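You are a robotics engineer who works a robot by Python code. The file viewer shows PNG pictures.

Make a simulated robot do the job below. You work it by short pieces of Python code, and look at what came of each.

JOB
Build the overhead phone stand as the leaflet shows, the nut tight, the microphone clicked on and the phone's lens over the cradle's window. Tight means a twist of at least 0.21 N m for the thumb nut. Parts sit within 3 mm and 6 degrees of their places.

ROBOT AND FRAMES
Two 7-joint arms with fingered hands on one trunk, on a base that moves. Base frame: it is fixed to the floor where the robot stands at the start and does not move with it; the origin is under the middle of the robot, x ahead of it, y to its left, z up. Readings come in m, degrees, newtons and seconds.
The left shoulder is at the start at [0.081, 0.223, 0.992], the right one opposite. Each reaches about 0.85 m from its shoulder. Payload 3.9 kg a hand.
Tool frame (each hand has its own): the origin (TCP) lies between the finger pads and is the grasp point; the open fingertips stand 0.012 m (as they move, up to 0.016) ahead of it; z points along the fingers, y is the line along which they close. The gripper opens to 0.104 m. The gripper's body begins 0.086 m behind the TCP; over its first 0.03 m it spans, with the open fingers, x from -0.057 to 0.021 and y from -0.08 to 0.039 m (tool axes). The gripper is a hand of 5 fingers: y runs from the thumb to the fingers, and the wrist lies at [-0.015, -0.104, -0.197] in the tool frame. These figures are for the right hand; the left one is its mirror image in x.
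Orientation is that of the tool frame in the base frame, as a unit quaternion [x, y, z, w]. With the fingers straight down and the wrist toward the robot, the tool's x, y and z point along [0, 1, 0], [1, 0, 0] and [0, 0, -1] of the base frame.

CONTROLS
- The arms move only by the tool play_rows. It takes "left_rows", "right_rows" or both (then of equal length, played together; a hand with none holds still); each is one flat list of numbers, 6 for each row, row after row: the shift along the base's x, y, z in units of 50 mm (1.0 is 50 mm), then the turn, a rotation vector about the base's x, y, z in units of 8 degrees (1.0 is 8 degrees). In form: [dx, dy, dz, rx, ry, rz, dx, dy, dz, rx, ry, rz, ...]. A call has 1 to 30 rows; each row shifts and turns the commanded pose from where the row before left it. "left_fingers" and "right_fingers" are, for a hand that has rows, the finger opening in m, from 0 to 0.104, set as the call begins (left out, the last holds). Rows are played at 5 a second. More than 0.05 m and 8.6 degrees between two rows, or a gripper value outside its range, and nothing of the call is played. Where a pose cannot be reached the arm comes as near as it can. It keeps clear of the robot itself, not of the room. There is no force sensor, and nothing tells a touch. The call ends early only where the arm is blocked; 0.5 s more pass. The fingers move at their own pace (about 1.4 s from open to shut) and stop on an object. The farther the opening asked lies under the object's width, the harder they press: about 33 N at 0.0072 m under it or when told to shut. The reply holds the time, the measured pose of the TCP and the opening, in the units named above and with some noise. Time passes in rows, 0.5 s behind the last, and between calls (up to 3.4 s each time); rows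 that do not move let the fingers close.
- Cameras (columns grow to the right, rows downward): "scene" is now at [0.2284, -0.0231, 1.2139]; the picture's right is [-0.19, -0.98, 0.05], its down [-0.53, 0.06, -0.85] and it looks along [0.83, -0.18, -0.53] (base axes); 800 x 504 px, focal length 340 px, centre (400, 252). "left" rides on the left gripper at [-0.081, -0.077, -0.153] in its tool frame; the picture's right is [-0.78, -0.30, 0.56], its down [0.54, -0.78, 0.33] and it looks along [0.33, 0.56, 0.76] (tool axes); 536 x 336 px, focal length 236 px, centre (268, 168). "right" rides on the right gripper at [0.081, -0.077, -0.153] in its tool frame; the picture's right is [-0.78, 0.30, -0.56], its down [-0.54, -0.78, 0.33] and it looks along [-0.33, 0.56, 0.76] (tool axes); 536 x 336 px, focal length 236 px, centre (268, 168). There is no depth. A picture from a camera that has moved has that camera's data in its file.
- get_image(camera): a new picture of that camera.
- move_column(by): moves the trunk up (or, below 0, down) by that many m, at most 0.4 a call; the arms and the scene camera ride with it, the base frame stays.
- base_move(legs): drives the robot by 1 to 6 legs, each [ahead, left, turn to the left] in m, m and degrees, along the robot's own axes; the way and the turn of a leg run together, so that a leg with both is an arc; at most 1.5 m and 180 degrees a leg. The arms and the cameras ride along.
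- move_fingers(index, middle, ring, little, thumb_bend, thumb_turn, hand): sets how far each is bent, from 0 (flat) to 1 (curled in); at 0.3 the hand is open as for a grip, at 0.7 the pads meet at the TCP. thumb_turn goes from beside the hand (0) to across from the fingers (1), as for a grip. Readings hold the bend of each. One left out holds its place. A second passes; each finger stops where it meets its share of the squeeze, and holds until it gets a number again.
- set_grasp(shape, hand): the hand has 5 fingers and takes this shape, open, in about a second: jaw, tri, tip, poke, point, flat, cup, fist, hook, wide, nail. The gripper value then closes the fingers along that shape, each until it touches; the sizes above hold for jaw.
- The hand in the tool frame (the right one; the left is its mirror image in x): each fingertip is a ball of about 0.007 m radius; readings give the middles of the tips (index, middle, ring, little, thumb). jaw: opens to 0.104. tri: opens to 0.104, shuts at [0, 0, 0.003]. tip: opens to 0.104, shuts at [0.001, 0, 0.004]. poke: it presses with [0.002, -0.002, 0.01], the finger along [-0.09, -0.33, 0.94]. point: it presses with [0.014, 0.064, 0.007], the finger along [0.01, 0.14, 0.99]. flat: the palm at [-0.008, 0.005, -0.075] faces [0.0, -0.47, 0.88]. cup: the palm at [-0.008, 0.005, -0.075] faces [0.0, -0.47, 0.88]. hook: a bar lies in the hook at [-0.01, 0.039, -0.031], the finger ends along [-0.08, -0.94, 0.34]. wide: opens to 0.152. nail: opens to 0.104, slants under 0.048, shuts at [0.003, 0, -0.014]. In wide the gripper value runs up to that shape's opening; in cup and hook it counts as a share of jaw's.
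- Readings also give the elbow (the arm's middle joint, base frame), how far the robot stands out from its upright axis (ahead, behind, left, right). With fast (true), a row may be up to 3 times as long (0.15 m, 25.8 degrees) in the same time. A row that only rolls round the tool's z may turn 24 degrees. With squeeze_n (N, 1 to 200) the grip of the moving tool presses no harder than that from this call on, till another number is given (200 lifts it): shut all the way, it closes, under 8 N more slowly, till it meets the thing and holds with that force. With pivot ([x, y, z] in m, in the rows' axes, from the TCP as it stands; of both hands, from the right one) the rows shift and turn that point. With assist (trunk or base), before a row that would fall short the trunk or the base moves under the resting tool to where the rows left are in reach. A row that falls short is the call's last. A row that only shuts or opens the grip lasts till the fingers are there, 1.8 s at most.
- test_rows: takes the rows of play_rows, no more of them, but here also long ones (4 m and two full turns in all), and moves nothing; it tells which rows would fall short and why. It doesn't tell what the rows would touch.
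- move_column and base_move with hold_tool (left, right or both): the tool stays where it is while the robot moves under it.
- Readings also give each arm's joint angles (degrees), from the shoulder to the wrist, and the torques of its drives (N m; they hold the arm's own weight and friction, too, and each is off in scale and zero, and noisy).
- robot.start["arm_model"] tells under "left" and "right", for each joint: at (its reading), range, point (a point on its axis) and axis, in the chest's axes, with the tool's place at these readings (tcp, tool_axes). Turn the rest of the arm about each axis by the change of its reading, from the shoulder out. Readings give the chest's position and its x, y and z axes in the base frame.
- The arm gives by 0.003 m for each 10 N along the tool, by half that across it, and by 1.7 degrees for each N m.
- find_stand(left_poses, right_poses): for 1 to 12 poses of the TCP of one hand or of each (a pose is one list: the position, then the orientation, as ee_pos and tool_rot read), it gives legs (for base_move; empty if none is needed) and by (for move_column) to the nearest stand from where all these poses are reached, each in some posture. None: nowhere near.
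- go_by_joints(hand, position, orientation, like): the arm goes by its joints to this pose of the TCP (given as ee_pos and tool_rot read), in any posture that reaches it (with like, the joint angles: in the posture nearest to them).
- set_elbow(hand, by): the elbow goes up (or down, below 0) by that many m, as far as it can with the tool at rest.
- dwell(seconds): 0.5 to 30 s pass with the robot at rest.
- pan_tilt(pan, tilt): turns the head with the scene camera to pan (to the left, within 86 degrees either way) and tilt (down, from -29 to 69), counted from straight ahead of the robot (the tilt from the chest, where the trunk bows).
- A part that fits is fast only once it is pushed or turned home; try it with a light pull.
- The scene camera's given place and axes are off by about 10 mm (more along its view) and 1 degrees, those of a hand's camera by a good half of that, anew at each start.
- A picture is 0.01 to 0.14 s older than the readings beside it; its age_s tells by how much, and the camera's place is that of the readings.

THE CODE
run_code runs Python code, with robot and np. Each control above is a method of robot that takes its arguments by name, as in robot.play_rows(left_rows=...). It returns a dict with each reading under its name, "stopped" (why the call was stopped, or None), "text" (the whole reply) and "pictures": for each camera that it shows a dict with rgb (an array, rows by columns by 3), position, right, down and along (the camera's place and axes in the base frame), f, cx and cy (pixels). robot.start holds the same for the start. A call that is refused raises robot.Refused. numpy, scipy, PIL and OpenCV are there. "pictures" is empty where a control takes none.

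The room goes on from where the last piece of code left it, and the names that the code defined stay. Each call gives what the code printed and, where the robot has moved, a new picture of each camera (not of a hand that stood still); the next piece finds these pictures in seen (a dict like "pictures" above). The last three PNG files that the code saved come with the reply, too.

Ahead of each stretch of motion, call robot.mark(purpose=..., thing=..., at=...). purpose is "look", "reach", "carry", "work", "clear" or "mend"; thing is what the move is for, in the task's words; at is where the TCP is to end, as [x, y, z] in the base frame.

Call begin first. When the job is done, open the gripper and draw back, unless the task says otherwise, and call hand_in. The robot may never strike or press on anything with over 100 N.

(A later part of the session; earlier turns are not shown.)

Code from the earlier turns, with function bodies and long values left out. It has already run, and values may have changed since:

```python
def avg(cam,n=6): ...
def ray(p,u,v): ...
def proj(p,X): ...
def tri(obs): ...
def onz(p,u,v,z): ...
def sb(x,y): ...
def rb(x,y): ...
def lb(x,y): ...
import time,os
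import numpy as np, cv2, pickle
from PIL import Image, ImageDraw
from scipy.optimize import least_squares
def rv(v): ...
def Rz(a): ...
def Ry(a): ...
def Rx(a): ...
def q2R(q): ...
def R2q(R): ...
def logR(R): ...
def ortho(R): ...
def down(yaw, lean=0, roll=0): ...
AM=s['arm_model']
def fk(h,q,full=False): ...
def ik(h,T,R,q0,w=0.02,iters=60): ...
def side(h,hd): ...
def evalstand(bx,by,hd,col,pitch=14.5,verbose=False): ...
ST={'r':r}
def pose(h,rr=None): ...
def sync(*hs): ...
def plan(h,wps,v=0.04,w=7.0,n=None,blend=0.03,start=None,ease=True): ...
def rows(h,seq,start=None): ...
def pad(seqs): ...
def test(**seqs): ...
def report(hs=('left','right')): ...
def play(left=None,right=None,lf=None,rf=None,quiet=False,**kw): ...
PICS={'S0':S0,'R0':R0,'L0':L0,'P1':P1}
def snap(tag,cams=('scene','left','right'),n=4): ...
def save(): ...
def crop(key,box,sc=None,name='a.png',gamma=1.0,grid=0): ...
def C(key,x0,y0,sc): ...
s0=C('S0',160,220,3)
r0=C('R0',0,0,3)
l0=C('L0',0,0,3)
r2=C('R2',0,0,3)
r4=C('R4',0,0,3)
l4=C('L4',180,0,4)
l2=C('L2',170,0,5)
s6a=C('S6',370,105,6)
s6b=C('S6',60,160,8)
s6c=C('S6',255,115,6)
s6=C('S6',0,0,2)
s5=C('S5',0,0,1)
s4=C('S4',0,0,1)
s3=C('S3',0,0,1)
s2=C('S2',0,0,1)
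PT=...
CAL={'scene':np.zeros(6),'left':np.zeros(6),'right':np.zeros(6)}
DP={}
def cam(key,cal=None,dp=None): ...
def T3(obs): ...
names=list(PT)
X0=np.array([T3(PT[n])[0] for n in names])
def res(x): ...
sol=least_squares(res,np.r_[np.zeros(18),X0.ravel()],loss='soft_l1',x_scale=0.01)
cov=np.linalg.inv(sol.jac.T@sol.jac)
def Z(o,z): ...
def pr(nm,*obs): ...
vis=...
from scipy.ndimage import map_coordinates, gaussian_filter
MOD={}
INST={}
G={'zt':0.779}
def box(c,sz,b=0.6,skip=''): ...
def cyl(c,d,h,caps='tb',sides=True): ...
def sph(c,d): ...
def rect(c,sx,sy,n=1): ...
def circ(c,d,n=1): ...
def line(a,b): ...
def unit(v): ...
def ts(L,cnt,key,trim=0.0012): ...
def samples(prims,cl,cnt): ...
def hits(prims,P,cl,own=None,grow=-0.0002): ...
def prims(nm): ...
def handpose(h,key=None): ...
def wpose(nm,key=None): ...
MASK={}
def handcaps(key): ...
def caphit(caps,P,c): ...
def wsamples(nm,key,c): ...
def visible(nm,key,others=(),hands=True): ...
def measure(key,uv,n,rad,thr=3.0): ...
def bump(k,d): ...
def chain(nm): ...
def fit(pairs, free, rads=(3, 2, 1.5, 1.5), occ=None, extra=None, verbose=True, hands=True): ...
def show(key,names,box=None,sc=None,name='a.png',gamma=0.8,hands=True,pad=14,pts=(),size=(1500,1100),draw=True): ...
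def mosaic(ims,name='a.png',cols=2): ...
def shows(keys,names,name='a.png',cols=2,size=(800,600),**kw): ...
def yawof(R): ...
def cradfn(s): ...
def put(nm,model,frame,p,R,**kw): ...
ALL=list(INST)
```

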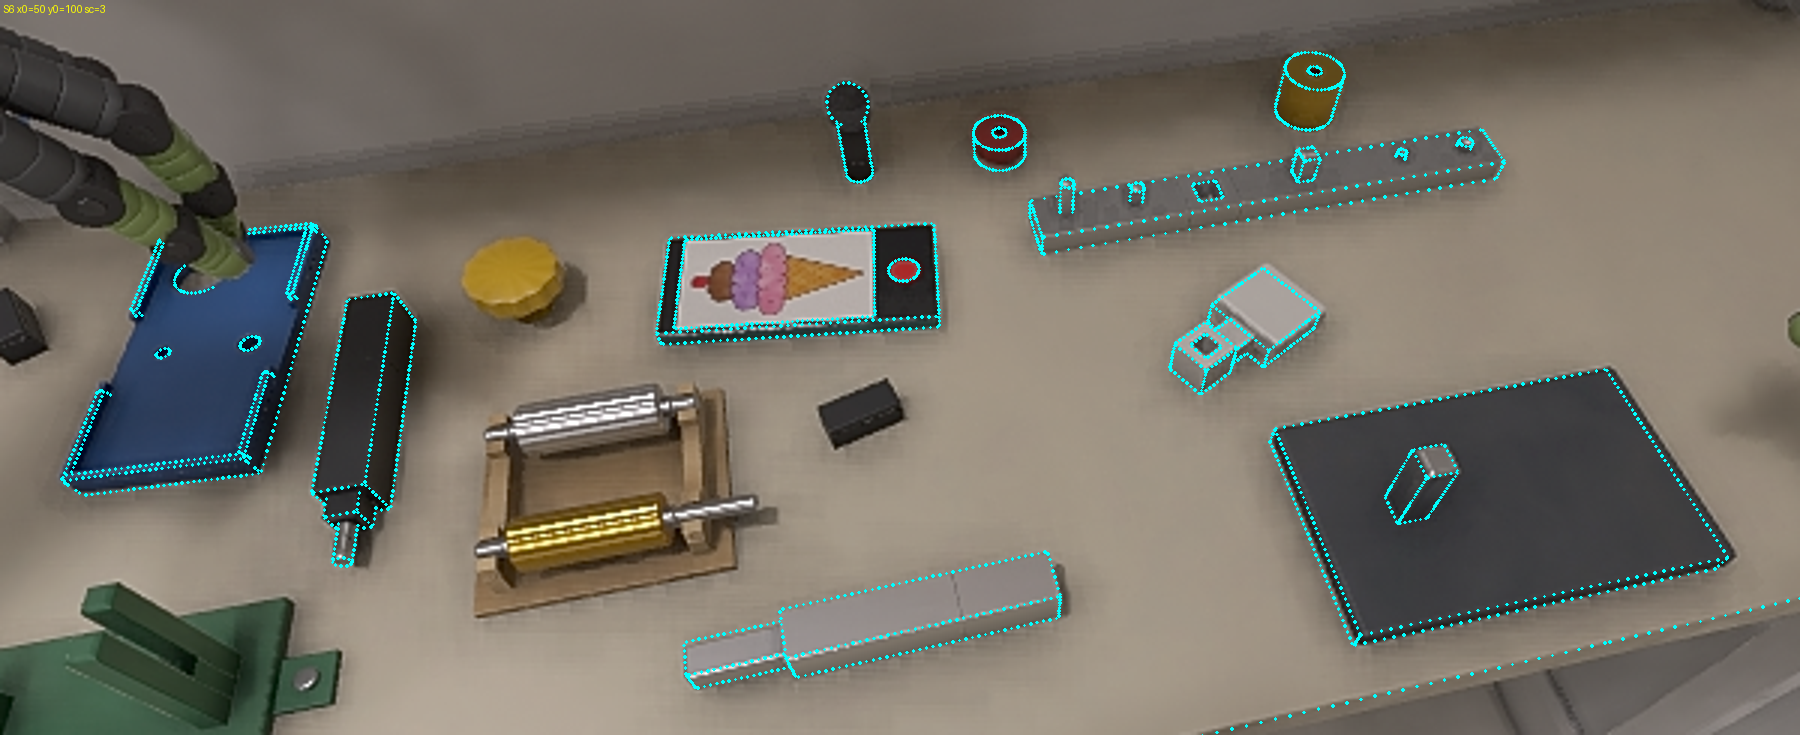

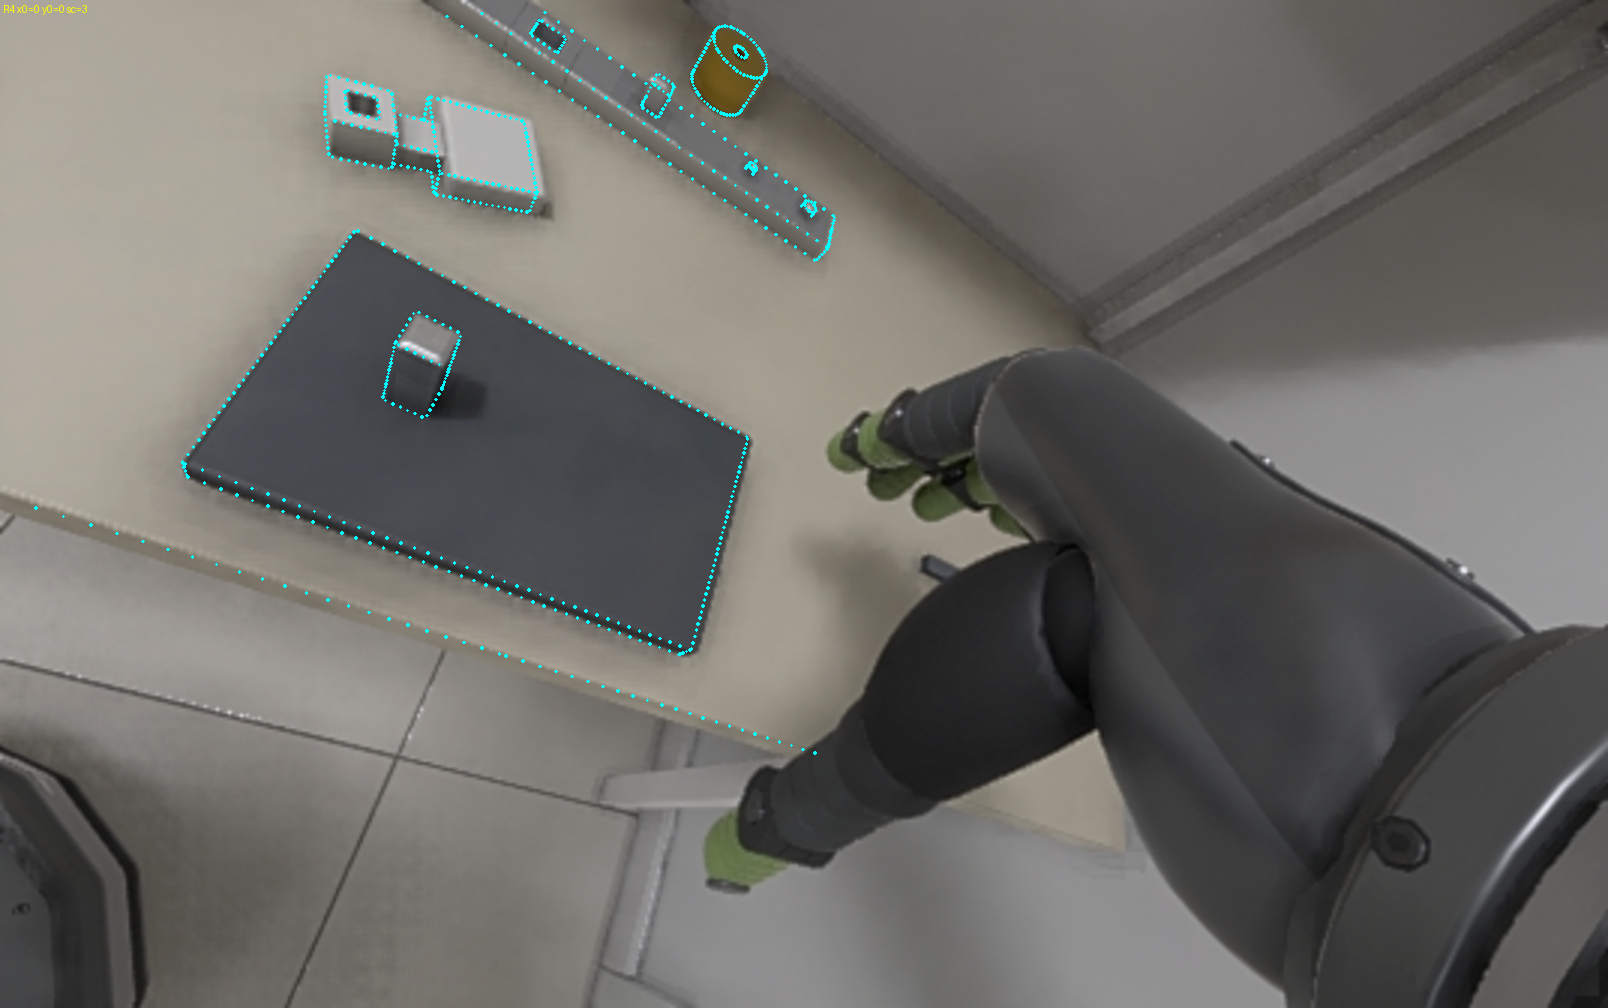

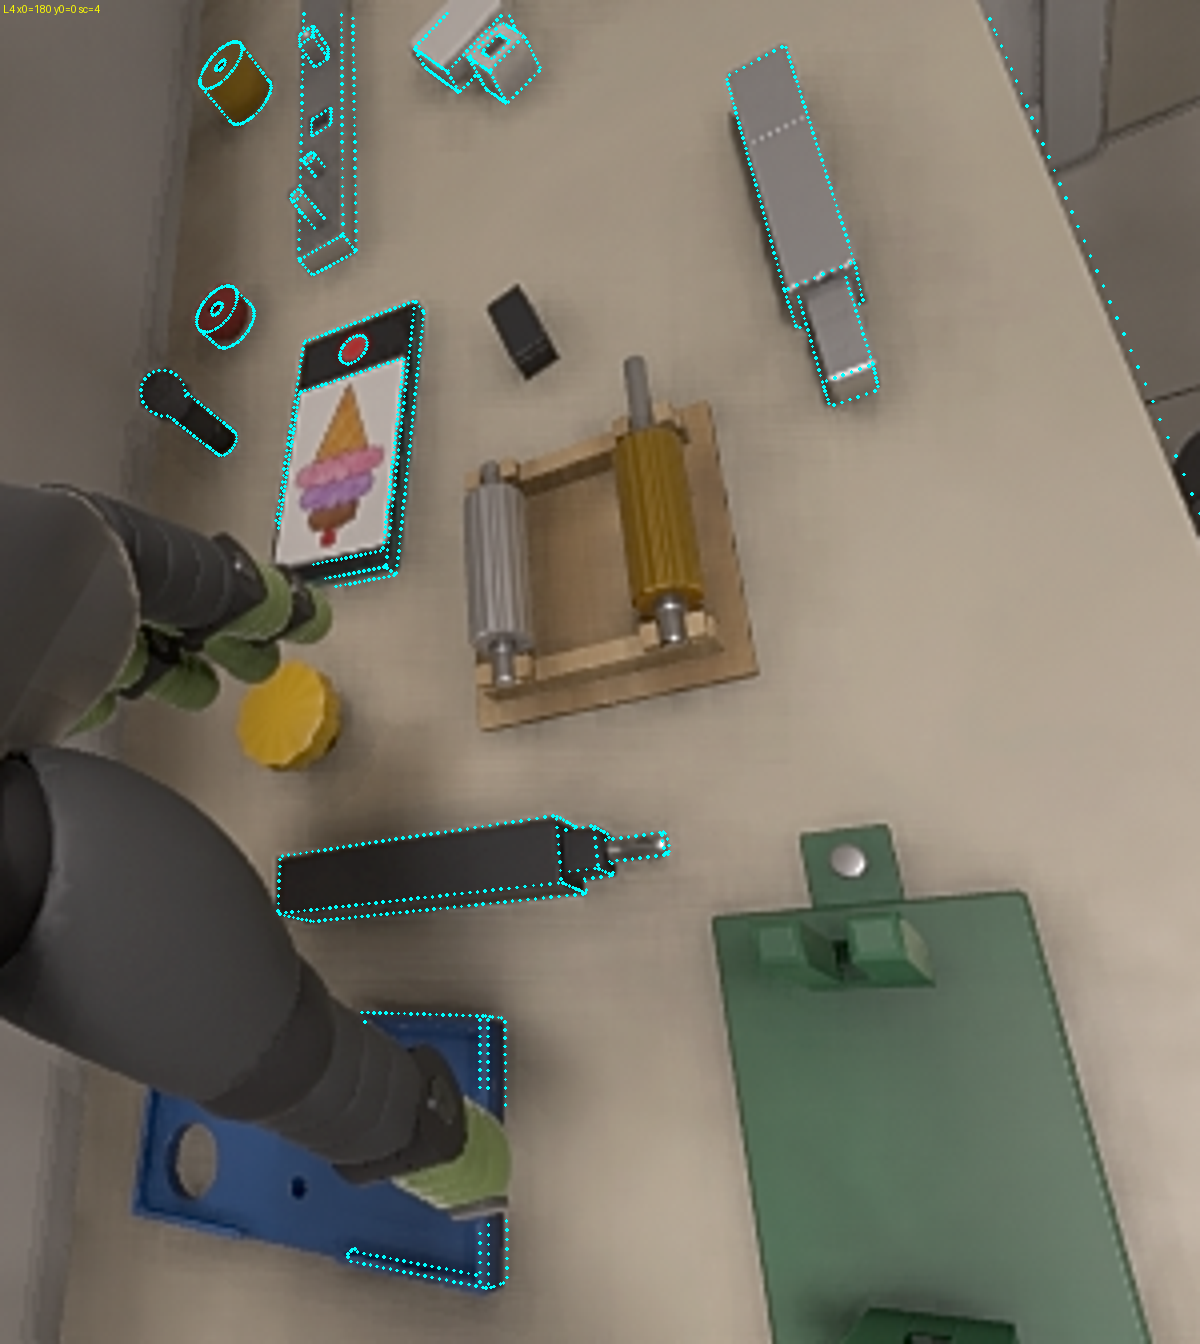

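```python
MOD['lamp']['sp'].update(x0=30.,x1=70.);MOD['nut']['sp'].update(d=28.,h=12.);INST['nut']['p'][:2]+=[0.002,0]
g=[Z(l4(713,917),0.785),Z(l4(1025,891),0.785),Z(l2(402,672),0.785),Z(l2(587,625),0.785)];print(g)
MOD['green']=dict(sp=dict(W=np.linalg.norm(g[0]-g[1])*1e3,L=np.linalg.norm(g[0]-g[2])*1e3,H=6.),fn=lambda s:[box([0,0,s['H']/2],[s['W'],s['L'],s['H']],0.5)])
c=np.mean(g,0);put('green','green','table',[c[0],c[1],0],Rz(8.6));ALL=list(INST)
VIEWS=['S0','R0','L0','S2','R2','L2','S3','S4','R4','L4','S5','S6']
FAR=['tile1','tile2','leafBR','leafTL','leafdot','screwR','cone']
def extra():
    out=[]
    for n in FAR:
        obs=[(cam(k),u,v) for k,u,v in PT[n]];X=tri(obs)[0]
        for c,u,v in obs: out+=list((proj(c,X)-[u,v])/0.5)
        if n.startswith('tile'):out.append(X[2]/0.002)
    return np.array(out)
def freeall(insts,views,cal=True,shape=True,dps=(0.0004,0.001)):
    f={}
    if cal:
        for c,sg in (('scene',1),('left',.6),('right',.6)):
            for i in range(6):f[('cal',c,i)]=sg*(0.01 if i<3 else 0.0175)
        f[('zt',)]=0.005
    for k in views:
        for i in range(6):f[('dp',k,i)]=dps[i//3]
    for n in insts:
        for i in (0,1):f[('pose',n,i)]=0.005
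        if n not in('nut','wt','mic'):f[('pose',n,5)]=0.05
        if shape:
            for k in MOD[INST[n]['model']]['sp']:f[('sp',INST[n]['model'],k)]=0.002
    return f
t0=time.time()
pairs=[(n,k) for n in ALL for k in VIEWS]
out=fit(pairs,freeall(ALL,VIEWS),rads=(2.5,2,1.5,1.5),extra=extra)
def summary(out,names):
    for c in CAL:print(c,CAL[c][:3]*1e3,np.degrees(CAL[c][3:]),'sd',[round(out[('cal',c,i)][1]*1e3,2) for i in range(6)] if ('cal',c,0) in out else '')
    print('zt',G['zt'],out.get(('zt',)))
    for n in names:print(n,wpose(n)[0],round(yawof(INST[n]['R']),2),{k:round(float(v),1) for k,v in MOD[INST[n]['model']]['sp'].items()})
summary(out,ALL)
for k in VIEWS:print(k,(DP[k][:3]*1e3).round(2),np.degrees(DP[k][3:]).round(3))
print(time.time()-t0)
```

```text
[array([0.6174, 0.0578, 0.785 ]), array([0.5392, 0.0461, 0.785 ]), array([0.5991, 0.1752, 0.785 ]), array([0.5188, 0.1647, 0.785 ])]
base@S0:187/0.23 base@R0:158/0.20 base@L0:43/0.35 base@S2:38/0.10 base@R2:11/0.63 base@S3:90/0.17 base@S4:82/0.05 base@R4:213/0.17 base@S6:216/0.19 lp@S0:130/0.21 lp@R0:148/0.25 lp@L0:114/0.21 lp@R2:155/0.18 lp@L2:17/0.39 lp@S3:168/0.17 lp@L4:97/0.22 lp@S6:138/0.25 up@S0:93/0.19 up@L0:87/0.19 up@S2:30/0.12 up@L2:82/0.15 up@L4:130/0.20 up@S6:127/0.20 boom@S0:142/0.22 boom@R0:130/0.24 boom@L0:68/0.23 boom@S2:165/0.17 boom@R2:99/0.28 boom@L2:8/0.14 boom@S3:149/0.18 boom@S4:103/0.20 boom@R4:109/0.25 boom@L4:109/0.23 boom@S5:181/0.22 boom@S6:167/0.22 nut@S0:29/0.26 nut@R0:30/0.38 nut@L0:32/0.28 nut@S2:32/0.33 nut@R2:31/0.27 nut@L2:26/0.55 nut@S3:41/0.27 nut@L4:30/0.46 nut@S5:44/0.40 nut@S6:39/0.28 wt@S0:34/0.19 wt@R0:34/0.16 wt@S2:39/0.14 wt@R2:34/0.24 wt@S3:40/0.17 wt@S4:69/0.26 wt@R4:51/0.13 wt@L4:34/0.12 wt@S5:51/0.20 wt@S6:49/0.18 mic@S0:33/0.17 mic@R0:16/0.15 mic@L0:32/0.11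 mic@S2:38/0.17 mic@R2:16/0.17 mic@L2:31/0.09 mic@S3:47/0.17 mic@L4:38/0.10 mic@S5:48/0.20 mic@S6:44/0.16 lamp@S0:85/0.16 lamp@R0:88/0.19 lamp@L0:112/0.26 lamp@S2:102/0.15 lamp@R2:62/0.19 lamp@S3:102/0.15 lamp@S4:42/0.19 lamp@R4:138/0.21 lamp@L4:72/0.17 lamp@S6:116/0.11 phone@S0:184/0.22 phone@R0:163/0.17 phone@L0:183/0.11 phone@S2:222/0.22 phone@R2:133/0.16 phone@L2:136/0.18 phone@S3:178/0.14 phone@L4:175/0.27 phone@S5:45/0.33 phone@S6:240/0.21 crad@S0:210/0.18 crad@L0:110/0.18 crad@S2:123/0.18 crad@L2:30/0.27 crad@L4:89/0.20 crad@S6:245/0.16 front@S0:158/0.22 front@R0:85/0.15 front@L0:70/0.10 front@R2:72/0.17 front@L2:55/0.08 front@S3:34/0.24 front@S4:14/0.26 front@R4:42/0.27 front@L4:57/0.16 front@S6:138/0.13 green@S0:124/0.18 green@L0:99/0.19 green@L2:96/0.18 green@L4:98/0.28 green@S6:152/0.16
scene [ -1.7719  -9.3033 -16.3354] [-0.5865  0.6964 -1.1233] sd [np.float64(0.47), np.float64(0.67), np.float64(0.58), np.float64(0.76), np.float64(0.86), np.float64(0.69)]
left [-0.1551  1.3986 -3.2731] [0.1363 0.124  0.2529] sd [np.float64(0.71), np.float64(0.6), np.float64(0.76), np.float64(0.94), np.float64(1.04), np.float64(0.98)]
right [-0.7529  0.1636 -4.3911] [-0.387  -0.3448  0.2317] sd [np.float64(0.7), np.float64(0.67), np.float64(0.74), np.float64(1.02), np.float64(1.07), np.float64(0.98)]
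zt 0.7800036893267982 (np.float64(0.0010036893267980893), np.float64(0.0007974665196213191))
base [ 0.6266 -0.4323  0.78  ] 8.59 {'W': 109.5, 'L': 179.9, 'H': 12.1, 'cx': 0.4, 'cy': -45.5, 's': 14.1, 'sh': 40.3}
lp [ 0.5995 -0.2682  0.7911] 10.33 {'w': 22.2, 'L': 114.7, 's': 14.6, 'sh': 39.7}
up [0.7756 0.0587 0.7909] 8.56 {'w': 21.8, 'L': 114.8, 's': 13.8, 'sh': 12.3, 'd': 7.7, 'dh': 18.3}
boom [ 0.8349 -0.3733  0.78  ] 9.65 {'W': 29.6, 'y0': 99.8, 'y1': -175.0, 'H': 14.4, 's': 14.4, 'yw': 82.5, 'dw': 6.2, 'hw': 20.8, 'ym': 43.3, 'dm': 3.9, 'hm': 9.1, 'yl': -54.9, 'sl': 10.6, 'hl': 16.6, 'ya': -117.5, 'da': 2.2, 'yb': -157.5, 'db': 3.7, 'hp': 3.5}
nut [ 0.891  -0.2602  0.78  ] 0.0 {'d': 29.2, 'h': 13.5, 'dh': 7.8}
wt [ 0.9157 -0.4488  0.78  ] 0.0 {'d': 36.8, 'h': 28.3, 'dh': 8.0}
mic [ 0.8751 -0.1775  0.78  ] 0.0 {'d': 16.0, 'zc': 46.1, 'D': 24.6}
lamp [ 0.7202 -0.3529  0.78  ] 126.5 {'a': 22.2, 'ah': 19.8, 's': 10.4, 'nw': 17.8, 'nh': 11.6, 'x0': 30.3, 'x1': 69.3, 'W': 42.8, 'H': 14.7}
phone [ 0.7858 -0.1495  0.78  ] 91.48 {'L': 140.4, 'W': 64.0, 'H': 9.9, 'px': 11.6, 'pl': 99.2, 'pw': 61.9, 'dx': -54.4, 'dd': 15.2}
crad [0.7578 0.1399 0.78  ] 4.3 {'L': 149.1, 'W': 77.0, 'H': 12.3, 'F': 7.9, 't': 0.1, 'g': 48.9, 'ya': 19.9, 'yb': -20.0, 'da': 5.8, 'db': 9.5, 'wx': 51.6, 'wy': 17.0, 'wd': 26.1}
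front [ 0.5156 -0.2012  0.78  ] 8.55 {}
green [0.5702 0.1109 0.78  ] 8.53 {'W': 79.5, 'L': 119.3, 'H': 6.8}
S0 [0.04 0.12 0.04] [-0.007 -0.011  0.007]
R0 [-0.42  0.07  0.01] [-0.03  -0.011  0.023]
L0 [ 0.23 -0.19  0.07] [ 0.006  0.008 -0.022]
S2 [ 0.03 -0.12 -0.32] [-0.007 -0.001  0.025]
R2 [-0.11 -0.38 -0.21] [-0.027 -0.03   0.026]
L2 [-0.17 -0.27 -0.06] [ 0.018 -0.026  0.032]
S3 [0.02 0.04 0.2 ] [0.004 0.007 0.01 ]
S4 [-0.   -0.13 -0.05] [ 0.022  0.001 -0.032]
R4 [0.53 0.3  0.18] [ 0.054  0.037 -0.047]
L4 [-0.06  0.46 -0.03] [-0.023  0.019 -0.007]
S5 [-0.06 -0.04 -0.12] [-0.009  0.    -0.001]
S6 [-0.03  0.11  0.23] [-0.006  0.005 -0.012]
60.67679023742676
at 12 s; pictures: none, as the robot has not moved
```

```python
MOD['boom']['sp'].update(dw=7.,dm=7.,da=5.,db=8.,hp=5.,H=14.);MOD['crad']['sp']['t']=3.5
shows(['S6','R2','R0','L4'],['lp'],'a.png')
def around(key,X,r):
    u,v=proj(cam(key),X);return (int(u-r),int(v-r),int(u+r),int(v+r))
X=wpose('base')[0]+[0,0,0.035]
mosaic([show(k,['base'],around(k,X,25),12,None,0.6,draw=d) for k in ['S6','R4'] for d in (0,1)],'b.png')
mosaic([show(k,['nut','wt','mic'],around(k,wpose(n)[0]+[0,0,0.015],22),11,None,0.6,draw=0) for k in ['S5','S6'] for n in ('mic','nut','wt')],'c.png',3)
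```

```text
at 12 s; pictures: a.png, b.png, c.png
```

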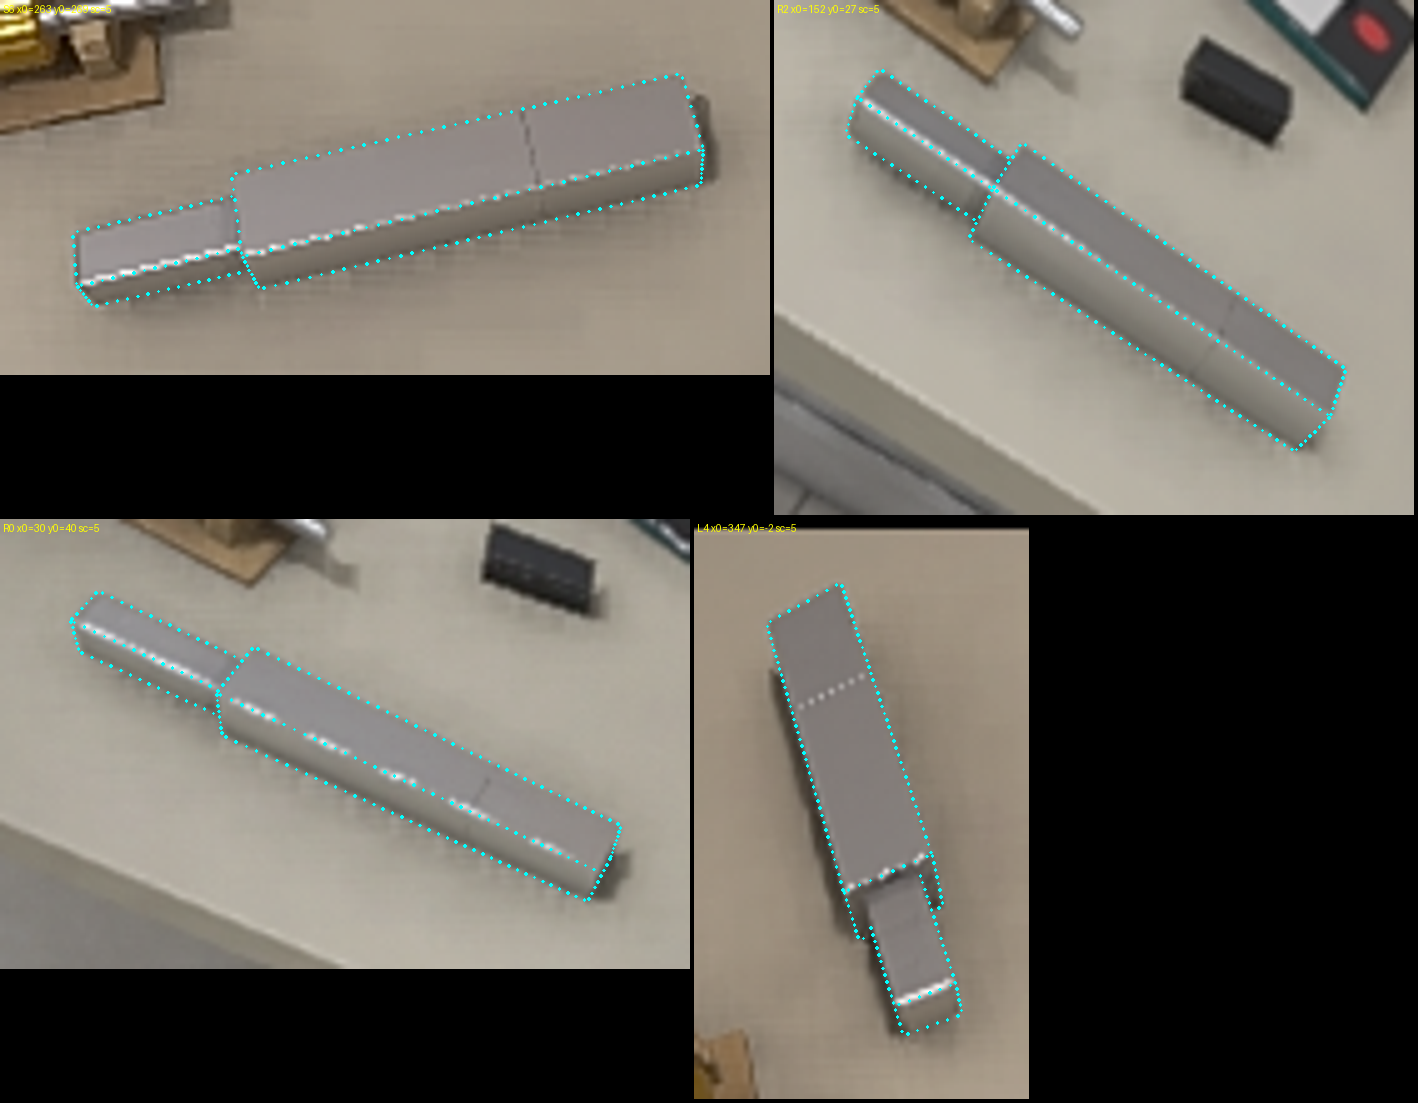

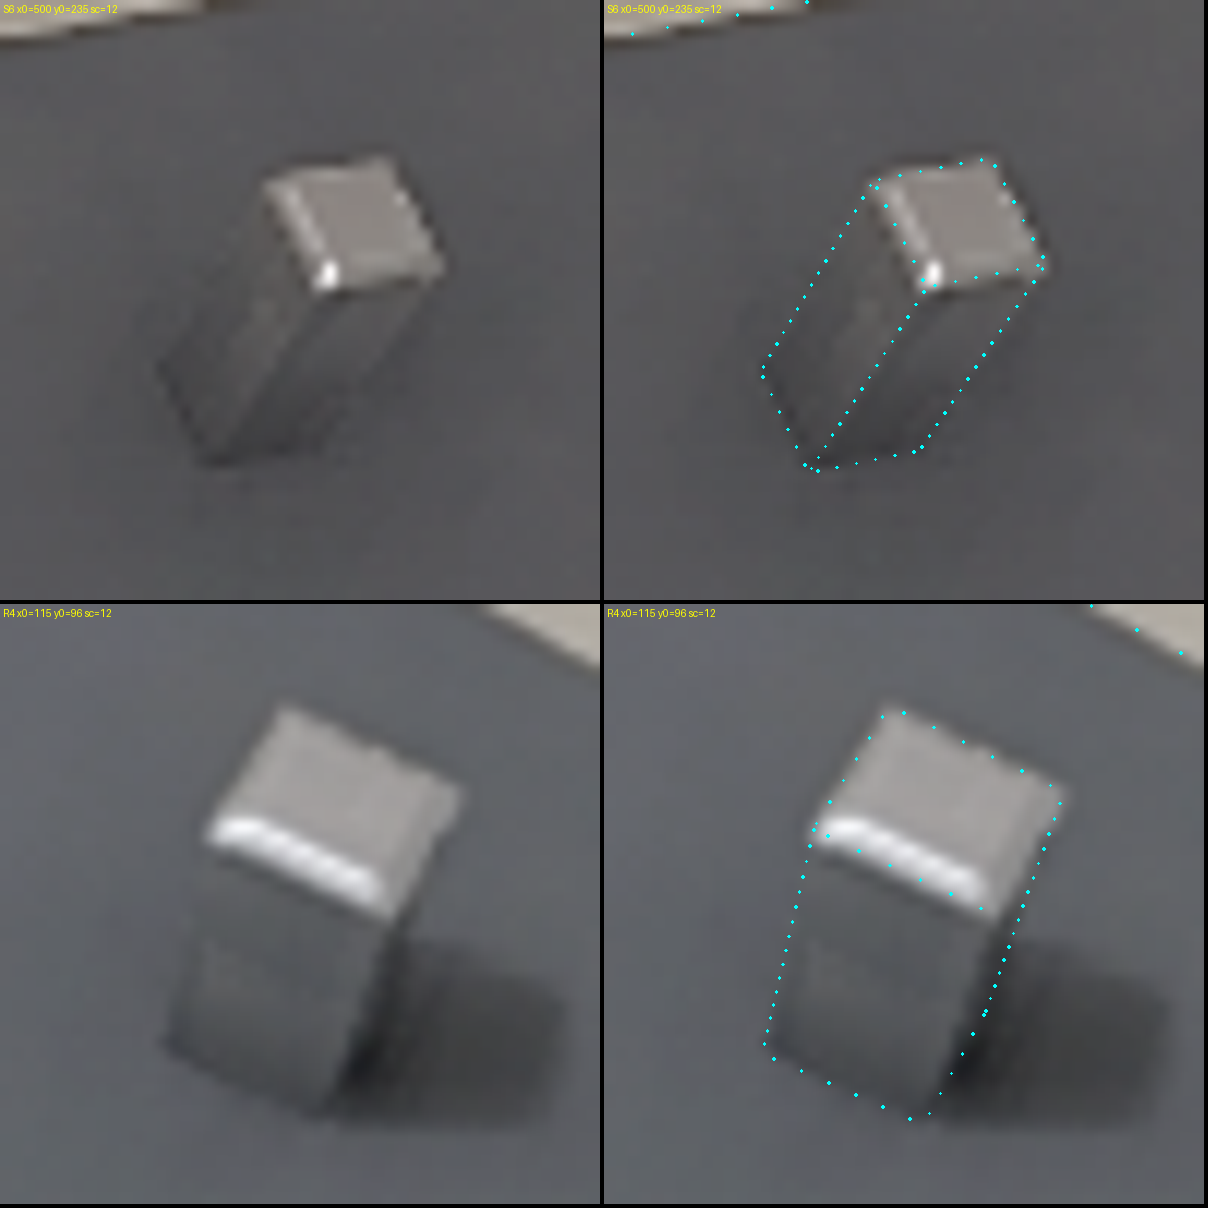

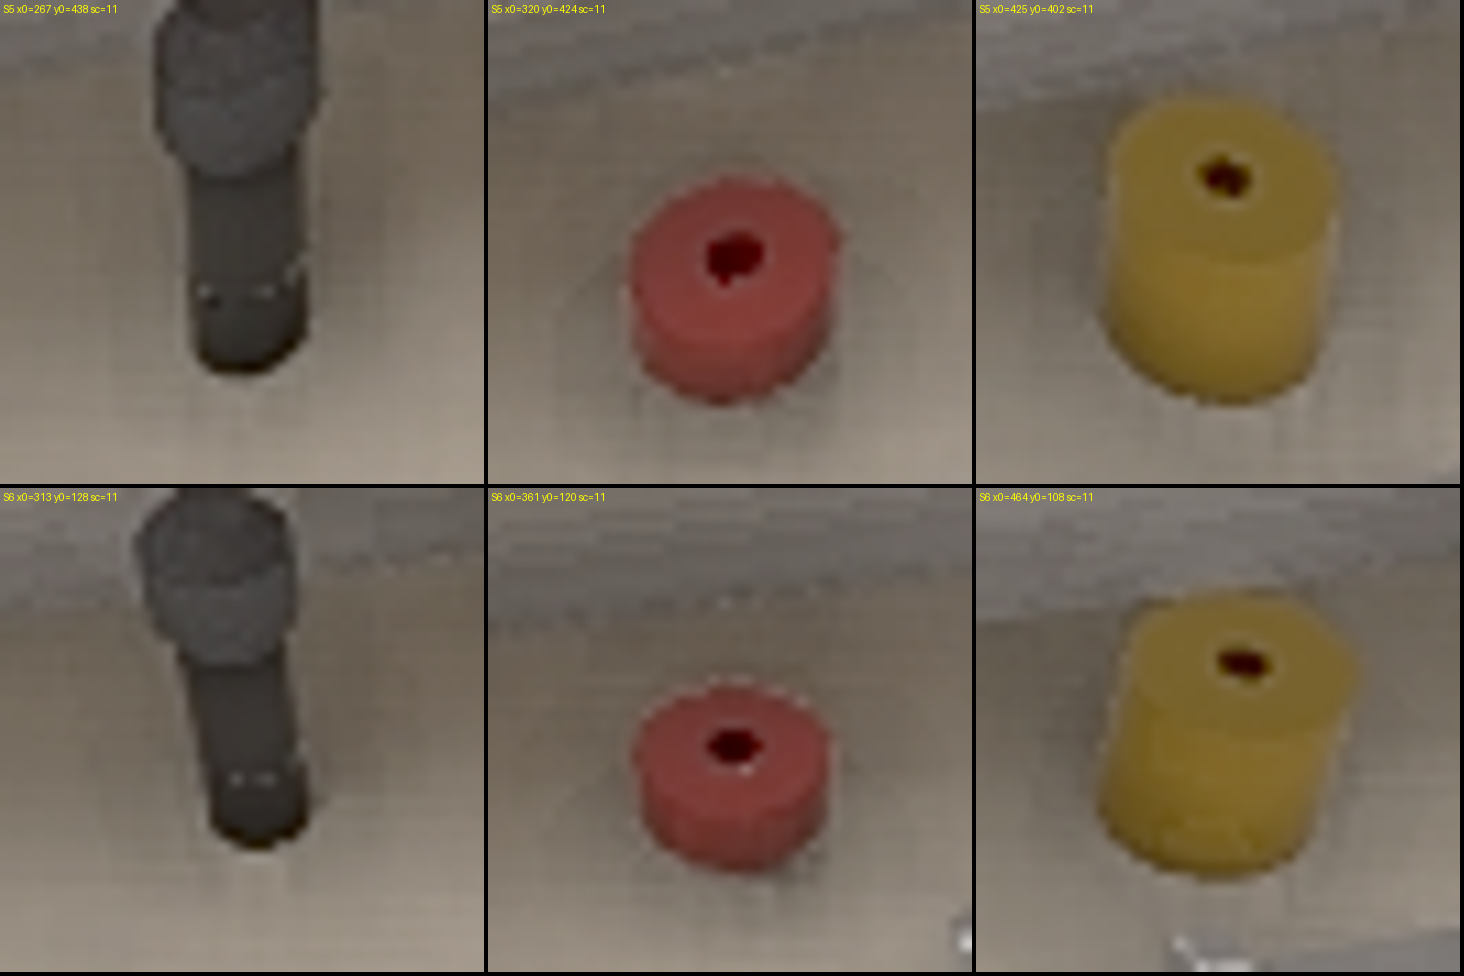

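```python
MOD['base']['sp'].update(s=14.,H=12.,sh=40.);MOD['lp']['sp'].update(w=22.,L=115.,s=14.2,sh=40.);MOD['up']['sp'].update(w=22.,L=115.,s=14.,d=8.)
p,R=wpose('lp');gp=p+R[:,2]*0.088;gp[2]=0.7975;gy=yawof(INST['lp']['R']);gR=down(gy)
print(gp,gy,R[:,2],gR[:,0])
pb,Rb=wpose('base');yb=yawof(Rb)
for hd in (yb+90,yb):
    Rp=side('right',hd)
    seq=plan('right',[(gp+[0,0,0.06],gR),(gp,gR),(gp+[0,0,0.08],gR),(pb+[0,0,0.17],Rp),(pb+[0,0,0.10],Rp)],blend=0)
    t=test(right=seq)
```

```text
[ 0.5837 -0.1816  0.7975] 10.332720588853988 [-0.1794  0.9838  0.    ] [-0.1794  0.9838  0.    ]
30 rows: right hand would fall short: row 4, 5, 9, 10, 11, 12, 26 (row 4: joint 4 at its end (1 is at the shoulder); short by 0.039 m and 1.0 degrees; another posture of the arm reaches the last pose; with assist the robot looks for a place from which the rows are in reach)
right fingertips at the last pose, as now bent (base frame): [[0.684, -0.419, 0.886], [0.685, -0.418, 0.869], [0.685, -0.422, 0.852], [0.686, -0.441, 0.837], [0.568, -0.438, 0.879]]
34 rows: right hand would fall short: row 4, 5, 6, 7, 8, 9, 10, 11, 12, 13, 14, 15, 16, 17, 18, 19, 20, 21, 22, 23, 24, 25, 26, 27, 28, 29, 30 (row 4: joint 4 at its end (1 is at the shoulder); short by 0.039 m and 1.0 degrees; the last pose is in reach with the trunk moved by 0.05 m; with assist the robot looks for a place from which the rows are in reach)
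right fingertips at the last pose, as now bent (base frame): [[0.638, -0.488, 0.887], [0.64, -0.489, 0.87], [0.636, -0.489, 0.853], [0.616, -0.49, 0.838], [0.62, -0.372, 0.881]]
at 12 s; pictures: scene
```

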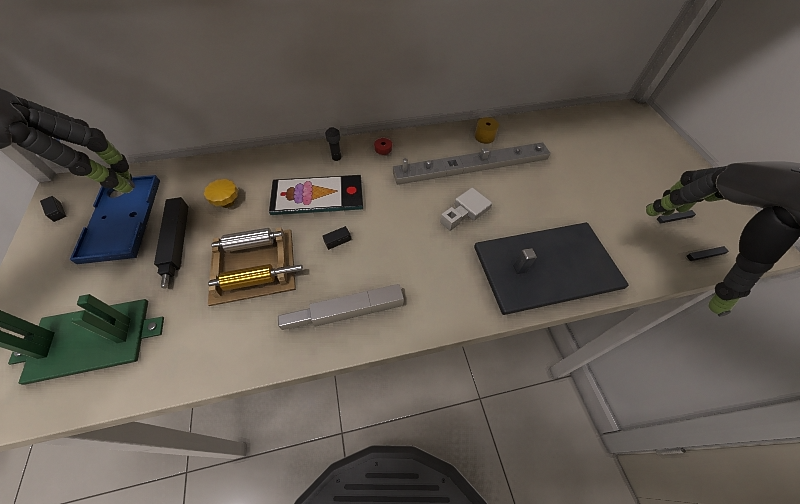

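```python
B=pb.copy();ub=Rb[:,0];vb=Rb[:,1]
def onboom(y,z):return B+vb*y+[0,0,z]
keys=[('right','post',gp,gR),('right','postup',gp+[0,0,0.08],gR),('right','pl9',B+[0,0,0.1],side('right',yb)),('right','pl99',B+[0,0,0.1],side('right',yb+90)),('right','pl99u',B+[0,0,0.16],side('right',yb+90)),
('left','up',[0.70,0.047,0.797],down(-81.4)),('left','upl',onboom(0,0.21),side('left',yb-90)),('left','uplu',onboom(0,0.27),side('left',yb-90)),
('right','boom',[0.84,-0.41,0.797],down(9.6)),('right','bpl',onboom(-0.03,0.30),down(yb)),
('right','nut',[0.891,-0.26,0.797],down(9,20)),('right','n100',onboom(0,0.27),down(100)),('right','n-20',onboom(0,0.27),down(-20)),
('right','wt',[0.916,-0.449,0.80],down(9,20)),('right','mic',[0.875,-0.1775,0.82],down(9,20)),('right','micp',onboom(0.043,0.33),down(yb,20)),
('left','crad',[0.758,0.14,0.797],down(-86)),('left','cradp',onboom(-0.137,0.29),down(yb-90)),('left','phone',[0.786,-0.15,0.797],down(1.5))]
for col in (0,0.08,0.14,0.2,0.26): print(col,evalstand(0.2013,-0.2287,-4.5,col))
```

```text
0 post:18 postup:21 pl9:-28 pl99:27 pl99u:24 up:33 upl:15 uplu:16 boom:37 bpl:17 nut:33 n100:13 n-20:11 wt:52 mic:25 micp:20 crad:23 cradp:-102 phone:35
0.08 post:11 postup:18 pl9:-93 pl99:35 pl99u:29 up:38 upl:18 uplu:16 boom:41 bpl:21 nut:30 n100:19 n-20:15 wt:49 mic:24 micp:7 crad:28 cradp:-21 phone:29
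0.14 post:11 postup:15 pl9:-11 pl99:43 pl99u:35 up:43 upl:20 uplu:18 boom:46 bpl:14 nut:29 n100:23 n-20:10 wt:46 mic:23 micp:0 crad:31 cradp:0 phone:31
0.2 post:23 postup:8 pl9:15 pl99:44 pl99u:43 up:48 upl:20 uplu:20 boom:46 bpl:9 nut:28 n100:27 n-20:7 wt:42 mic:20 micp:-42 crad:33 cradp:2 phone:37
0.26 post:28 postup:19 pl9:19 pl99:40 pl99u:44 up:52 upl:20 uplu:20 boom:42 bpl:7 nut:23 n100:30 n-20:5 wt:38 mic:17 micp:-63 crad:35 cradp:2 phone:45
at 12 s; pictures: none, as the robot has not moved
```

```python
robot.mark(purpose="reach", thing="lower post", at=[0.574,-0.562,1.02])
ST['r']=robot.move_column(by=0.12,hold_tool='left');report();print(ST['r']['chest axes'],ST['r']['trunk travel left (down, up)']);sync()
snap(7);save()
for mid in ([0.62,-0.40,0.90],[0.60,-0.40,0.88]):
    seq=plan('right',[(mid,gR),(gp+[0,0,0.06],gR),(gp,gR),(gp+[0,0,0.08],gR),(pb+[0,0,0.17],side('right',yb+90)),(pb+[0,0,0.10],side('right',yb+90))],blend=0)
    t=test(right=seq)
```

```text
t 14.4 stopped None chest [0.1976, -0.2266, 1.1264]
left [0.6475 0.0659 0.9331] err mm [-1.1  0.6 -0.7] deg [-0.08 -0.14  0.  ] open 0.1037 bend [0.3, 0.3, 0.3, 0.3, 0.3, 0.97] 
   q [83.2, 83.1, -76.2, 110.7, 108.4, -60.2, -32.2] elb [0.3447, 0.3082, 1.1179] tq [9.54, 3.73, 6.64, 1.59, 0.49, 0.65, 0.12]
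right [ 0.5731 -0.5606  1.0211] err mm [ -1.2   1.5 118.8] deg [-0.16  0.   -0.  ] open 0.1037 bend [0.3, 0.3, 0.3, 0.3, 0.3, 0.97] 
   q [-0.3, 115.6, 13.9, 131.7, 85.8, -52.2, 51.1] elb [0.2211, -0.7481, 1.2673] tq [7.09, 10.09, 4.97, -1.86, -0.51, 0.5, -0.07]
[[0.9928, -0.0875, -0.0812], [0.0878, 0.9961, -0.0003], [0.0809, -0.0068, 0.9967]] [-0.244, 0.148]
31 rows: right hand would fall short: row 8, 9, 10, 11, 12, 13, 14, 15, 16, 17, 22, 23, 24, 25, 26, 27, 28, 29, 30 (row 8: joint 1, 2 at its end (1 is at the shoulder); short by 0.011 m and 0.0 degrees; another posture of the arm reaches the last pose; with assist the robot looks for a place from which the rows are in reach)
right fingertips at the last pose, as now bent (base frame): [[0.685, -0.421, 0.887], [0.685, -0.42, 0.87], [0.686, -0.424, 0.853], [0.687, -0.443, 0.838], [0.569, -0.44, 0.881]]
31 rows: right hand would fall short: row 8, 9, 10, 11, 12, 13, 14, 15, 16, 17, 22, 23, 24, 25, 26, 27, 28, 29, 30 (row 8: joint 1, 2 at its end (1 is at the shoulder); short by 0.01 m and 0.0 degrees; another posture of the arm reaches the last pose; with assist the robot looks for a place from which the rows are in reach)
right fingertips at the last pose, as now bent (base frame): [[0.684, -0.421, 0.888], [0.685, -0.42, 0.871], [0.686, -0.424, 0.854], [0.687, -0.443, 0.839], [0.569, -0.439, 0.882]]
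at 14 s; pictures: scene, right
```

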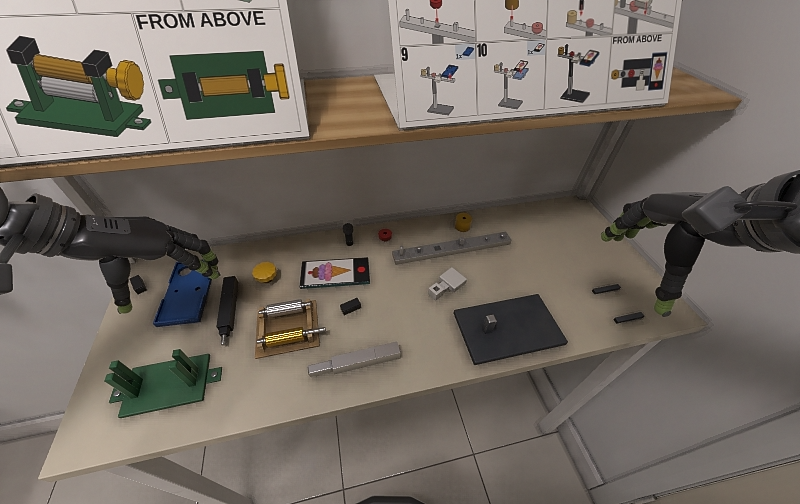

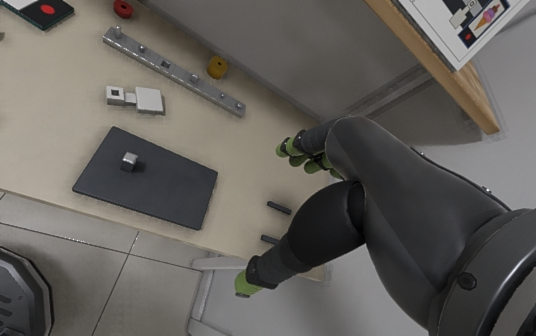

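```python
def chest(): r=ST['r'];return np.array(r['chest position']),ortho(np.array(r['chest axes']).T)
def fkw(h,q):
    pc,Rc=chest();T,R,pts,ax=fk(h,q,True);return pc+Rc@T,Rc@R,pc+pts@Rc.T
def ikfree(h,T,R,q0,it=40):
    pc,Rc=chest();T=Rc.T@(np.array(T)-pc);R=Rc.T@R;q=np.array(q0,float)
    for i in range(it):
        t,r,pts,axs=fk(h,q,True);e=np.r_[T-t,0.3*logR(R@r.T)];J=np.vstack([np.cross(axs,t-pts).T,0.3*axs.T])
        if np.linalg.norm(e)<1e-4:break
        dq=J.T@np.linalg.solve(J@J.T+1e-5*np.eye(6),e);q+=np.degrees(dq*min(1,0.3/np.abs(dq).max()))
    return q,np.linalg.norm(e),np.linalg.svd(J)[2][-1]
def margin(h,q): rng=np.array(AM[h]['range']);return np.minimum(q-rng[:,0],rng[:,1]-q)
def swivel(h,T,R,q0=None,every=3):
    q0=q0 if q0 is not None else ([50,40,-50,100,40,-70,40])
    q,e,nv=ikfree(h,T,R,q0,100)
    if e>1e-3:print('no ik',e);return
    out=[]
    for sg in(1,-1):
        qq=q.copy();n=nv*sg;lst=[]
        for i in range(60):
            qq,e,n2=ikfree(h,T,R,qq+n*6);n=n2*np.sign(n2@n)
            if margin(h,qq).min()<-12 and i>15:break
            lst.append(qq.copy())
        out=lst[::-1]+[q] if sg==1 else out+lst
    for qq in out[::every]:
        m=margin(h,qq)
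        if m.min()>-1:print('  ',qq.round(),'m',m.min().round(),'j',m.argmin()+1,'elb',fkw(h,qq)[2][3].round(2))
print(fkw('right',ST['r']['right_joint angles'])[0],pose('right')[0])
print('now');swivel('right',*pose('right'),ST['r']['right_joint angles'])
print('pick');swivel('right',gp,gR)
print('place');swivel('right',pb+[0,0,0.1],side('right',yb+90),[3,25,9,108,113,-65,9])
```

```text
[ 0.5727 -0.5594  1.0232] [ 0.5731 -0.5606  1.0211]
now
   [-66.  99.  90. 132.  78. -77.  47.] m 0.0 j 1 elb [ 0.25 -0.78  1.15]
   [-53.  99.  77. 132.  79. -75.  48.] m 12.0 j 4 elb [ 0.25 -0.78  1.16]
   [-41.  99.  64. 132.  79. -73.  48.] m 12.0 j 4 elb [ 0.25 -0.77  1.17]
   [-29. 101.  51. 132.  80. -70.  48.] m 12.0 j 4 elb [ 0.24 -0.77  1.18]
   [-18. 103.  38. 132.  81. -66.  49.] m 12.0 j 4 elb [ 0.24 -0.77  1.2 ]
   [ -8. 108.  25. 132.  83. -61.  50.] m 12.0 j 4 elb [ 0.23 -0.76  1.23]
   [ -1. 115.  14. 132.  85. -52.  51.] m 12.0 j 4 elb [ 0.22 -0.75  1.27]
   [  3. 126.   5. 132.  89. -41.  52.] m 12.0 j 4 elb [ 0.22 -0.72  1.32]
   [  3. 137.  -1. 132.  94. -29.  51.] m 10.0 j 2 elb [ 0.22 -0.68  1.36]
   [  2. 147.  -6. 132. 101. -18.  48.] m 0.0 j 2 elb [ 0.23 -0.63  1.4 ]
pick
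   [ 123.  -18. -139.  114.   49.  -47.  140.] m 5.0 j 2 elb [ 0.5  -0.36  1.26]
   [ 116.  -10. -133.  114.   48.  -55.  130.] m 13.0 j 2 elb [ 0.52 -0.4   1.23]
   [ 108.   -3. -126.  114.   46.  -64.  121.] m 20.0 j 2 elb [ 0.54 -0.44  1.19]
   [  99.    2. -119.  114.   43.  -72.  112.] m 25.0 j 2 elb [ 0.54 -0.48  1.14]
   [  89.    7. -110.  114.   39.  -79.  104.] m 30.0 j 2 elb [ 0.54 -0.5   1.09]
   [  80.    9. -101.  114.   34.  -86.   95.] m 29.0 j 6 elb [ 0.53 -0.51  1.04]
   [ 70.  11. -92. 114.  28. -91.  86.] m 24.0 j 6 elb [ 0.51 -0.52  0.99]
   [ 60.  10. -84. 114.  21. -95.  77.] m 20.0 j 6 elb [ 0.48 -0.51  0.94]
   [ 50.   9. -75. 114.  14. -98.  67.] m 17.0 j 6 elb [ 0.45 -0.5   0.9 ]
   [  41.    5.  -67.  114.    7. -100.   57.] m 15.0 j 6 elb [ 0.42 -0.48  0.87]
   [  33.    1.  -59.  114.   -1. -101.   46.] m 14.0 j 6 elb [ 0.38 -0.45  0.84]
   [  25.   -4.  -52.  114.   -9. -100.   35.] m 15.0 j 6 elb [ 0.34 -0.42  0.82]
   [ 17. -11. -46. 114. -17. -97.  25.] m 12.0 j 2 elb [ 0.3  -0.38  0.82]
   [ 10. -19. -40. 114. -25. -93.  14.] m 4.0 j 2 elb [ 0.27 -0.34  0.82]
place
   [  27.  -11.   45.   92.   71. -111.   11.] m 4.0 j 6 elb [ 0.35 -0.42  0.83]
   [  21.   -4.   35.   92.   80. -103.   14.] m 12.0 j 6 elb [ 0.33 -0.45  0.81]
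   [ 17.   3.  26.  92.  89. -93.  15.] m 22.0 j 6 elb [ 0.3  -0.49  0.81]
   [ 13.  12.  17.  92.  97. -84.  14.] m 31.0 j 6 elb [ 0.28 -0.53  0.81]
   [ 11.  20.   9.  92. 106. -74.  12.] m 41.0 j 6 elb [ 0.26 -0.57  0.82]
   [ 11.  29.  -0.  92. 116. -66.   9.] m 48.0 j 5 elb [ 0.25 -0.61  0.84]
   [ 11.  37.  -9.  92. 126. -58.   4.] m 38.0 j 5 elb [ 0.25 -0.65  0.86]
   [ 14.  44. -18.  92. 136. -52.  -3.] m 28.0 j 5 elb [ 0.25 -0.68  0.89]
   [ 17.  50. -27.  92. 147. -48. -10.] m 17.0 j 5 elb [ 0.26 -0.7   0.92]
   [ 22.  55. -37.  92. 158. -45. -17.] m 6.0 j 5 elb [ 0.27 -0.72  0.94]
at 14 s; pictures: none, as the robot has not moved
```

```python
def simj(h,T,R,like,n=11):
    q0=np.array(ST['r'][h+'_joint angles']);q1,e,_=ikfree(h,T,R,like,100);print('goal',q1.round(),e)
    for t in np.linspace(0,1,n):
        p,Rr,pts=fkw(h,q0+(q1-q0)*t);print(f'{t:.1f} tcp',p.round(3),'z',Rr[:,2].round(2),'y',Rr[:,1].round(2),'wrist',pts[5].round(2),'elb',pts[3].round(2))
    return q1
hov=gp+[0,0,0.07]
simj('right',hov,gR,[70,11,-92,114,28,-91,86]);simj('right',hov,gR,[55,11,-78,114,18,-95,72])
print(PICS['S7']['position'])
```

```text
goal [ 76.  10. -85. 118.  36. -98.  85.] 6.272733232918129e-05
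0.0 tcp [ 0.573 -0.559  1.023] z [ 0.01 -0.   -1.  ] y [ 1.   -0.    0.01] wrist [ 0.47 -0.57  1.22] elb [ 0.22 -0.74  1.27]
0.1 tcp [ 0.57  -0.592  0.997] z [ 0.01  0.1  -0.99] y [ 0.99 -0.16 -0.01] wrist [ 0.46 -0.61  1.19] elb [ 0.2  -0.77  1.21]
0.2 tcp [ 0.57  -0.599  0.96 ] z [-0.01  0.21 -0.98] y [ 0.96 -0.26 -0.06] wrist [ 0.47 -0.63  1.16] elb [ 0.2  -0.78  1.15]
0.3 tcp [ 0.576 -0.581  0.921] z [-0.03  0.31 -0.95] y [ 0.94 -0.3  -0.13] wrist [ 0.48 -0.62  1.12] elb [ 0.22 -0.78  1.09]
0.4 tcp [ 0.586 -0.541  0.887] z [-0.08  0.39 -0.92] y [ 0.93 -0.29 -0.2 ] wrist [ 0.5  -0.6   1.08] elb [ 0.25 -0.77  1.04]
0.5 tcp [ 0.597 -0.484  0.863] z [-0.13  0.42 -0.9 ] y [ 0.94 -0.24 -0.25] wrist [ 0.52 -0.56  1.06] elb [ 0.29 -0.74  1.  ]
0.6 tcp [ 0.606 -0.417  0.85 ] z [-0.19  0.41 -0.89] y [ 0.95 -0.17 -0.28] wrist [ 0.54 -0.49  1.05] elb [ 0.34 -0.71  0.97]
0.7 tcp [ 0.608 -0.349  0.847] z [-0.22  0.36 -0.91] y [ 0.96 -0.09 -0.27] wrist [ 0.55 -0.42  1.05] elb [ 0.4  -0.67  0.96]
0.8 tcp [ 0.604 -0.284  0.851] z [-0.21  0.26 -0.94] y [ 0.98 -0.   -0.22] wrist [ 0.54 -0.35  1.06] elb [ 0.45 -0.62  0.97]
0.9 tcp [ 0.595 -0.227  0.858] z [-0.14  0.13 -0.98] y [ 0.99  0.09 -0.13] wrist [ 0.52 -0.28  1.06] elb [ 0.49 -0.57  0.99]
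1.0 tcp [ 0.584 -0.182  0.868] z [-0.  0. -1.] y [ 0.98  0.18 -0.  ] wrist [ 0.48 -0.22  1.06] elb [ 0.52 -0.51  1.02]
goal [  61.    7.  -73.  118.   25. -106.   71.] 8.633600117539144e-05
0.0 tcp [ 0.573 -0.559  1.023] z [ 0.01 -0.   -1.  ] y [ 1.   -0.    0.01] wrist [ 0.47 -0.57  1.22] elb [ 0.22 -0.74  1.27]
0.1 tcp [ 0.57  -0.595  0.994] z [ 0.    0.07 -1.  ] y [ 0.99 -0.14 -0.01] wrist [ 0.46 -0.61  1.19] elb [ 0.21 -0.77  1.21]
0.2 tcp [ 0.569 -0.608  0.954] z [-0.02  0.15 -0.99] y [ 0.97 -0.23 -0.05] wrist [ 0.47 -0.63  1.15] elb [ 0.2  -0.78  1.15]
0.3 tcp [ 0.572 -0.596  0.911] z [-0.05  0.22 -0.97] y [ 0.95 -0.28 -0.12] wrist [ 0.48 -0.63  1.11] elb [ 0.22 -0.78  1.09]
0.4 tcp [ 0.579 -0.563  0.871] z [-0.1   0.28 -0.96] y [ 0.95 -0.27 -0.18] wrist [ 0.5  -0.6   1.07] elb [ 0.24 -0.76  1.03]
0.5 tcp [ 0.59  -0.512  0.841] z [-0.15  0.31 -0.94] y [ 0.95 -0.24 -0.22] wrist [ 0.52 -0.56  1.05] elb [ 0.28 -0.74  0.98]
0.6 tcp [ 0.599 -0.449  0.824] z [-0.19  0.3  -0.94] y [ 0.95 -0.17 -0.25] wrist [ 0.53 -0.5   1.03] elb [ 0.32 -0.71  0.95]
0.7 tcp [ 0.605 -0.38   0.819] z [-0.21  0.26 -0.94] y [ 0.97 -0.09 -0.24] wrist [ 0.54 -0.43  1.03] elb [ 0.37 -0.66  0.93]
0.8 tcp [ 0.605 -0.309  0.827] z [-0.19  0.18 -0.96] y [ 0.98 -0.01 -0.2 ] wrist [ 0.54 -0.36  1.04] elb [ 0.42 -0.61  0.92]
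0.9 tcp [ 0.598 -0.242  0.844] z [-0.12  0.09 -0.99] y [ 0.99  0.09 -0.12] wrist [ 0.52 -0.28  1.05] elb [ 0.46 -0.55  0.93]
1.0 tcp [ 0.584 -0.182  0.868] z [-0.  0. -1.] y [ 0.98  0.18 -0.  ] wrist [ 0.48 -0.22  1.06] elb [ 0.49 -0.49  0.95]
[ 0.3278 -0.2378  1.3251]
at 14 s; pictures: none, as the robot has not moved
```

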